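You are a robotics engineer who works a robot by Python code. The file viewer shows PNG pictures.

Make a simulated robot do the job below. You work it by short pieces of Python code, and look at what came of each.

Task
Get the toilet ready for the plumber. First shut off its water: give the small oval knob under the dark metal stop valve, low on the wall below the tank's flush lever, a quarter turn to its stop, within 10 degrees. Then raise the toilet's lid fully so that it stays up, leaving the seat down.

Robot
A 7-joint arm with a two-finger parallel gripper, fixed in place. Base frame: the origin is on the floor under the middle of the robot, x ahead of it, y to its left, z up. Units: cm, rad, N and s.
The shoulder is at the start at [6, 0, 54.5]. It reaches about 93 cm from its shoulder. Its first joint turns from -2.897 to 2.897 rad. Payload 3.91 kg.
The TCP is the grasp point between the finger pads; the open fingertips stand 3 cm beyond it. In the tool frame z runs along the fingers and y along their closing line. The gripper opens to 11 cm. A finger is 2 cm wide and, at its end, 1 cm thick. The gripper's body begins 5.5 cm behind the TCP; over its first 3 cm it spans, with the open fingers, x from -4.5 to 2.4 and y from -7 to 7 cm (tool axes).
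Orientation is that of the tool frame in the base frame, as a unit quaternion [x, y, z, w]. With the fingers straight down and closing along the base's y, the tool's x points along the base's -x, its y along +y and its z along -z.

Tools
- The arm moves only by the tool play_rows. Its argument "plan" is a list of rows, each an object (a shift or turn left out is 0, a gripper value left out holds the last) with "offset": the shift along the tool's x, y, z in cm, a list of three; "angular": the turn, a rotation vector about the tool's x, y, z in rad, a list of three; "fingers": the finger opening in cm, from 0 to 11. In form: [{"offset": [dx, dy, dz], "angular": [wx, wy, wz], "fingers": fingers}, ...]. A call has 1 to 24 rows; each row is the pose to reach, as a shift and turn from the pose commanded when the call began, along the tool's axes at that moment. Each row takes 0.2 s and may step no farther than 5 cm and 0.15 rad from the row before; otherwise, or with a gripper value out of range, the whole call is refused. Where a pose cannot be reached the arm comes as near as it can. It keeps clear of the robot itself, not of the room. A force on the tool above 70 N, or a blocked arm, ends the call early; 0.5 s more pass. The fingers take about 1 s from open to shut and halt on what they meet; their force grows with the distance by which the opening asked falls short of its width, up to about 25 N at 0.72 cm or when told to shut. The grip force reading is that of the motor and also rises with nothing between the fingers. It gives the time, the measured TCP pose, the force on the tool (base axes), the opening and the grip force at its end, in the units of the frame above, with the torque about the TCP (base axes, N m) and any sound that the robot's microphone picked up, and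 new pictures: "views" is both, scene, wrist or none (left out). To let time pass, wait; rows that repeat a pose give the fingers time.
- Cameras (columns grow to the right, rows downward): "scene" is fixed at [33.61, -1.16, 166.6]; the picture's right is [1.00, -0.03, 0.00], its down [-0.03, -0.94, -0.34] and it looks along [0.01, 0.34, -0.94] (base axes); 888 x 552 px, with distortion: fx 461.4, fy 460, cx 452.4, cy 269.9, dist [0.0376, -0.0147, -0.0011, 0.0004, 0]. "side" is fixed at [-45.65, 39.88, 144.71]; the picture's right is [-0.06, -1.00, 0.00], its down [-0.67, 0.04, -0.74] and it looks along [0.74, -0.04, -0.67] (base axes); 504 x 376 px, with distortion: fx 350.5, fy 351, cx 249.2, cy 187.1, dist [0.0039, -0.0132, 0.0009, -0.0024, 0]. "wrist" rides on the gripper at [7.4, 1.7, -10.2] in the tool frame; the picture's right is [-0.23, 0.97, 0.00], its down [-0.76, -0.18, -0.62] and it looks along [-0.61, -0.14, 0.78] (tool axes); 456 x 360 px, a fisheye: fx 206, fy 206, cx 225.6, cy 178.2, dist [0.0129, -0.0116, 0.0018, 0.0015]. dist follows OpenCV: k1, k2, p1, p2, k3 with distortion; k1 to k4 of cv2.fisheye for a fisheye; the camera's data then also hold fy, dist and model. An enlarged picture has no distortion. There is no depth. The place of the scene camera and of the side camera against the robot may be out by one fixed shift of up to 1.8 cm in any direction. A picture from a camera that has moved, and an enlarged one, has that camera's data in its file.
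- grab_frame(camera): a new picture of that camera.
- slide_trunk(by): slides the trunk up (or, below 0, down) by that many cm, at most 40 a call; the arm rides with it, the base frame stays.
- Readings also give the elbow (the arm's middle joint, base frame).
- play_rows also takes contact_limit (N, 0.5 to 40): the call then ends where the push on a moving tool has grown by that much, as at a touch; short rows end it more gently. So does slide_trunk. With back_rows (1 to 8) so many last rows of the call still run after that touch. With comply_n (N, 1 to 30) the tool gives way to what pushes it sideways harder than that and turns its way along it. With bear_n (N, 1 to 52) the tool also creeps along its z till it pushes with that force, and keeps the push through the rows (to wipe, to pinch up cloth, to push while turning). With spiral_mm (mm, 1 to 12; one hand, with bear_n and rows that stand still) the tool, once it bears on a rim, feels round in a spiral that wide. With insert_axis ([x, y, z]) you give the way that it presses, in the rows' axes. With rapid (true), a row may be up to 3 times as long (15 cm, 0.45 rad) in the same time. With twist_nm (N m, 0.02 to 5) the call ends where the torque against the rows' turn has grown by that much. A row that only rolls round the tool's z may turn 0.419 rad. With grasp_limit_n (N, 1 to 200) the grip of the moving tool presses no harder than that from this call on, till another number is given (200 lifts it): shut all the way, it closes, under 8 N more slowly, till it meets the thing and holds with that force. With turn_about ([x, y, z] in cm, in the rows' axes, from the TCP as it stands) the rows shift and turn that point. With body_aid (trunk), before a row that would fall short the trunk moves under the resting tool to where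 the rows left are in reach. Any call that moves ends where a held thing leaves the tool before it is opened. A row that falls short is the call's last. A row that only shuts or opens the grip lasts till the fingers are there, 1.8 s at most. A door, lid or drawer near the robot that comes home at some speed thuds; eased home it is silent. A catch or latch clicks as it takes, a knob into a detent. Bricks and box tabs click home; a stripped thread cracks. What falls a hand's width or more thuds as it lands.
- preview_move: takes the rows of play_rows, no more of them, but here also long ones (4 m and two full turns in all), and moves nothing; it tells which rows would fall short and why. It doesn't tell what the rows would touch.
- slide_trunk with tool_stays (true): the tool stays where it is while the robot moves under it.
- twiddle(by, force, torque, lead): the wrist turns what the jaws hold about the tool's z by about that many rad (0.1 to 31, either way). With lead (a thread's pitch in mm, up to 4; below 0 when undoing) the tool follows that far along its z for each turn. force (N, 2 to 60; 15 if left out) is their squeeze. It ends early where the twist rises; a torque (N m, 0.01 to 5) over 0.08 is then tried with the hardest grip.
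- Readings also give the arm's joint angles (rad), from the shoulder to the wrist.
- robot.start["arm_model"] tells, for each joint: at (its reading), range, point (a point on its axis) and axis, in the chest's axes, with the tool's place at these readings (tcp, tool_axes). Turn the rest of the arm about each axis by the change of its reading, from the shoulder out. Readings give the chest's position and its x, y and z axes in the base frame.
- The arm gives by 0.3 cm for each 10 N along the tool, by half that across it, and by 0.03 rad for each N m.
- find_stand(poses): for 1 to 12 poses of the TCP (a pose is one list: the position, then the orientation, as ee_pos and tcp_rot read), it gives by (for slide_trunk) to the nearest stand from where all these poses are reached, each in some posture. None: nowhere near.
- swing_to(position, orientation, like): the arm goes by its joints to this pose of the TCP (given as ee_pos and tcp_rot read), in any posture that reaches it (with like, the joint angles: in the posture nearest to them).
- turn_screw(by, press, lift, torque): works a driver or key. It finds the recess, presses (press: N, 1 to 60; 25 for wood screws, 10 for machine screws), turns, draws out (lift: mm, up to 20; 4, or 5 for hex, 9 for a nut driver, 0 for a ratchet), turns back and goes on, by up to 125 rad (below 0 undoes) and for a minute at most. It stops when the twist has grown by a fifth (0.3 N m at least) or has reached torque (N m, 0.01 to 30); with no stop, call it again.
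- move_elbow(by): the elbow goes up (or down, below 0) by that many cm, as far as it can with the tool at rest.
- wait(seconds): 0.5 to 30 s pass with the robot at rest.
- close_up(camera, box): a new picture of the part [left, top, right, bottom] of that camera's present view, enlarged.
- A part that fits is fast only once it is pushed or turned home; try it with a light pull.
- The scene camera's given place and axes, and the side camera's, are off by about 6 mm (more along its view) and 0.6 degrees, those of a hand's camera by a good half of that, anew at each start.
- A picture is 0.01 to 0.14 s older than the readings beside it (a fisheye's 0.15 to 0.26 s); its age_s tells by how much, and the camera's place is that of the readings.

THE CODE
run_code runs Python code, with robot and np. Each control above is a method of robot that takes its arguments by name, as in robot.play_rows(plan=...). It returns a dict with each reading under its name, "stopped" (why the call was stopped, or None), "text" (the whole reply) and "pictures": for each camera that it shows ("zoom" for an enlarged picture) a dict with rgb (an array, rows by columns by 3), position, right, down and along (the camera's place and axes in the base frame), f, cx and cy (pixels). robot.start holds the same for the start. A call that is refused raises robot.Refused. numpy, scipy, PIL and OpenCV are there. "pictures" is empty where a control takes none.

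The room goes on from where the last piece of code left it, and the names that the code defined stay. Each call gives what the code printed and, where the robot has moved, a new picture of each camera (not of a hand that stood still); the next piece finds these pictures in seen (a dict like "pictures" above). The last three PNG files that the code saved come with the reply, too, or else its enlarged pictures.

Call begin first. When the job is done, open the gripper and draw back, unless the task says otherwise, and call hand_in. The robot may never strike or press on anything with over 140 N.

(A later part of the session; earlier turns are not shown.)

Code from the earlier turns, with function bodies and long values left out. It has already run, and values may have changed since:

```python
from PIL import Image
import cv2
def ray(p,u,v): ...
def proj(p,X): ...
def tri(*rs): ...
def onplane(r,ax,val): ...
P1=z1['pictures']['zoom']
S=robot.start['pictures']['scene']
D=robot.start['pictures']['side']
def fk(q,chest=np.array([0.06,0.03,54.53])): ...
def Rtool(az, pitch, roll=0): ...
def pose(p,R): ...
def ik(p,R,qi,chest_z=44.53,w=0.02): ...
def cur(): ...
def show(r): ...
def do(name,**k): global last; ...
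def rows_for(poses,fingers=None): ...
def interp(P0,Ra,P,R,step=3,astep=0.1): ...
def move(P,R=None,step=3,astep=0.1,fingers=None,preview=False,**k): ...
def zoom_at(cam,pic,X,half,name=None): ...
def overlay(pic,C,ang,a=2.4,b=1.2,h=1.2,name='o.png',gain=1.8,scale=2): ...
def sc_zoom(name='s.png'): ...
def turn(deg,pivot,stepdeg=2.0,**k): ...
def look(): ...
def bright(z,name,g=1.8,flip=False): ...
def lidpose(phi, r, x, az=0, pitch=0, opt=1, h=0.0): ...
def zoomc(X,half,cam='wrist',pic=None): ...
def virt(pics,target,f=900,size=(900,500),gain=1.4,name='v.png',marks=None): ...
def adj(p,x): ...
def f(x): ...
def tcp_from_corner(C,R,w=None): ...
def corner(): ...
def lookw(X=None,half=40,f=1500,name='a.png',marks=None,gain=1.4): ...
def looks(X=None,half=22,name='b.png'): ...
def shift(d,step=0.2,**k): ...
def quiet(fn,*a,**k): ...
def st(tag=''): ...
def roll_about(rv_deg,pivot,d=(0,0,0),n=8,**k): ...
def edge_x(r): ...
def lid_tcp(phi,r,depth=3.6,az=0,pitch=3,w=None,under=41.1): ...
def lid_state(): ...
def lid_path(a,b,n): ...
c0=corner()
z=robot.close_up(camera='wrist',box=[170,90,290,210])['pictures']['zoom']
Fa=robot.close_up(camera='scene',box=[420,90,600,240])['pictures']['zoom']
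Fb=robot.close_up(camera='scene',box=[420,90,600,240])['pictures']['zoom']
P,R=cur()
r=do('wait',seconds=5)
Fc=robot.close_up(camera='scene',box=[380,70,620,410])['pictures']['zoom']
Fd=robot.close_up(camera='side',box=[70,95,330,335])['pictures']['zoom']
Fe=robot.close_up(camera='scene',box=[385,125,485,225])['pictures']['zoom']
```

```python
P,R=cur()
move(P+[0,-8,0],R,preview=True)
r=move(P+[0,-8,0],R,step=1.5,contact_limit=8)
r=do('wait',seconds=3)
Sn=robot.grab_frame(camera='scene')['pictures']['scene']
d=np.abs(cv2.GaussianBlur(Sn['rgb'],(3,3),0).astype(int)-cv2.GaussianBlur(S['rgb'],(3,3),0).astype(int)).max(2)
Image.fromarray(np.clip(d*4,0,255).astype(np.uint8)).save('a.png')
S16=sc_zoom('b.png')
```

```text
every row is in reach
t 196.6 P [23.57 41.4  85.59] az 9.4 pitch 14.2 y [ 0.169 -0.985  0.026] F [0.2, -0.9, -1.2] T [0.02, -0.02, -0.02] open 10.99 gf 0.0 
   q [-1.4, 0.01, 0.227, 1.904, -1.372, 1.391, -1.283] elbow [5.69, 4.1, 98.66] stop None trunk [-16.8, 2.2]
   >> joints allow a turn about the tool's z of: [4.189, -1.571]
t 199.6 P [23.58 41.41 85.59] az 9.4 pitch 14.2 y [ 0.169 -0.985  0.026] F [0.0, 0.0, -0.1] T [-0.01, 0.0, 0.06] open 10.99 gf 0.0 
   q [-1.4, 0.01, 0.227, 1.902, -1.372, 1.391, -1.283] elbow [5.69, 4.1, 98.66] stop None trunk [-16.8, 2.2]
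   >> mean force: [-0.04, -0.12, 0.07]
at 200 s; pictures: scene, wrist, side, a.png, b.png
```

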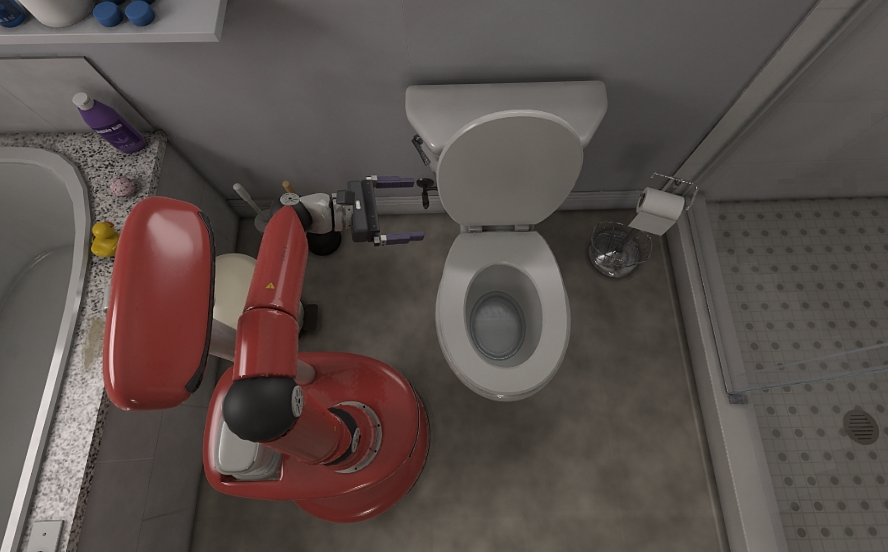

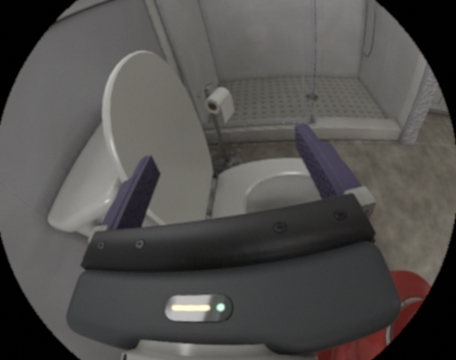

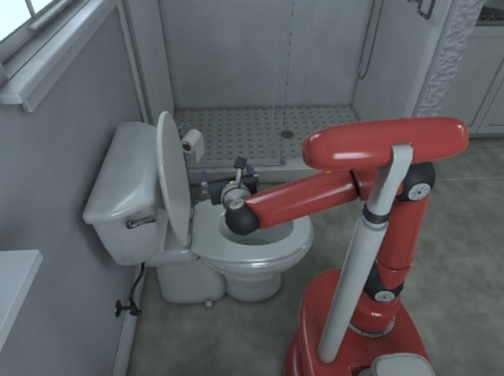

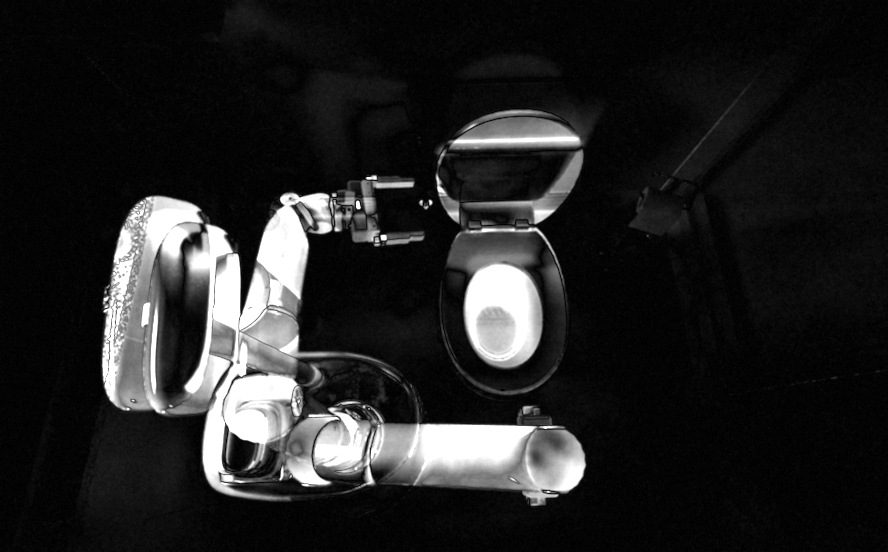

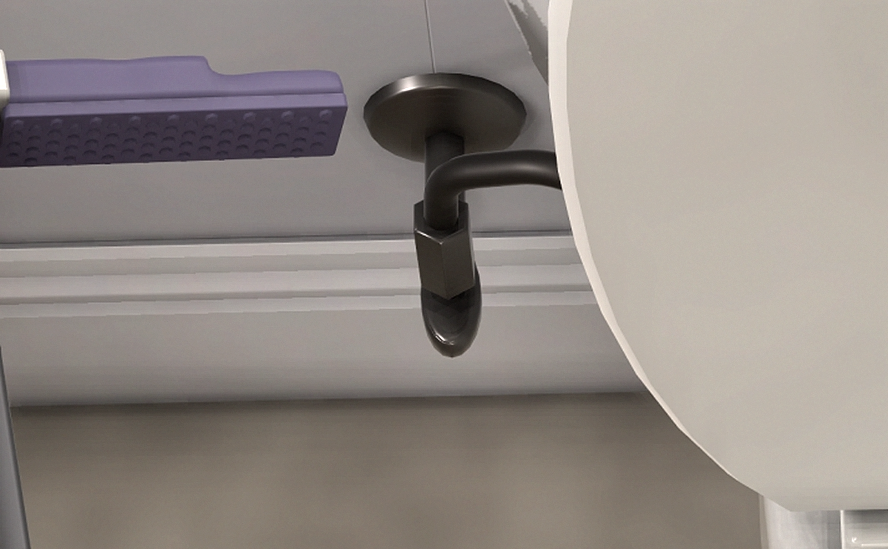

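Request:
hand_in()

```text
Handed in.
```

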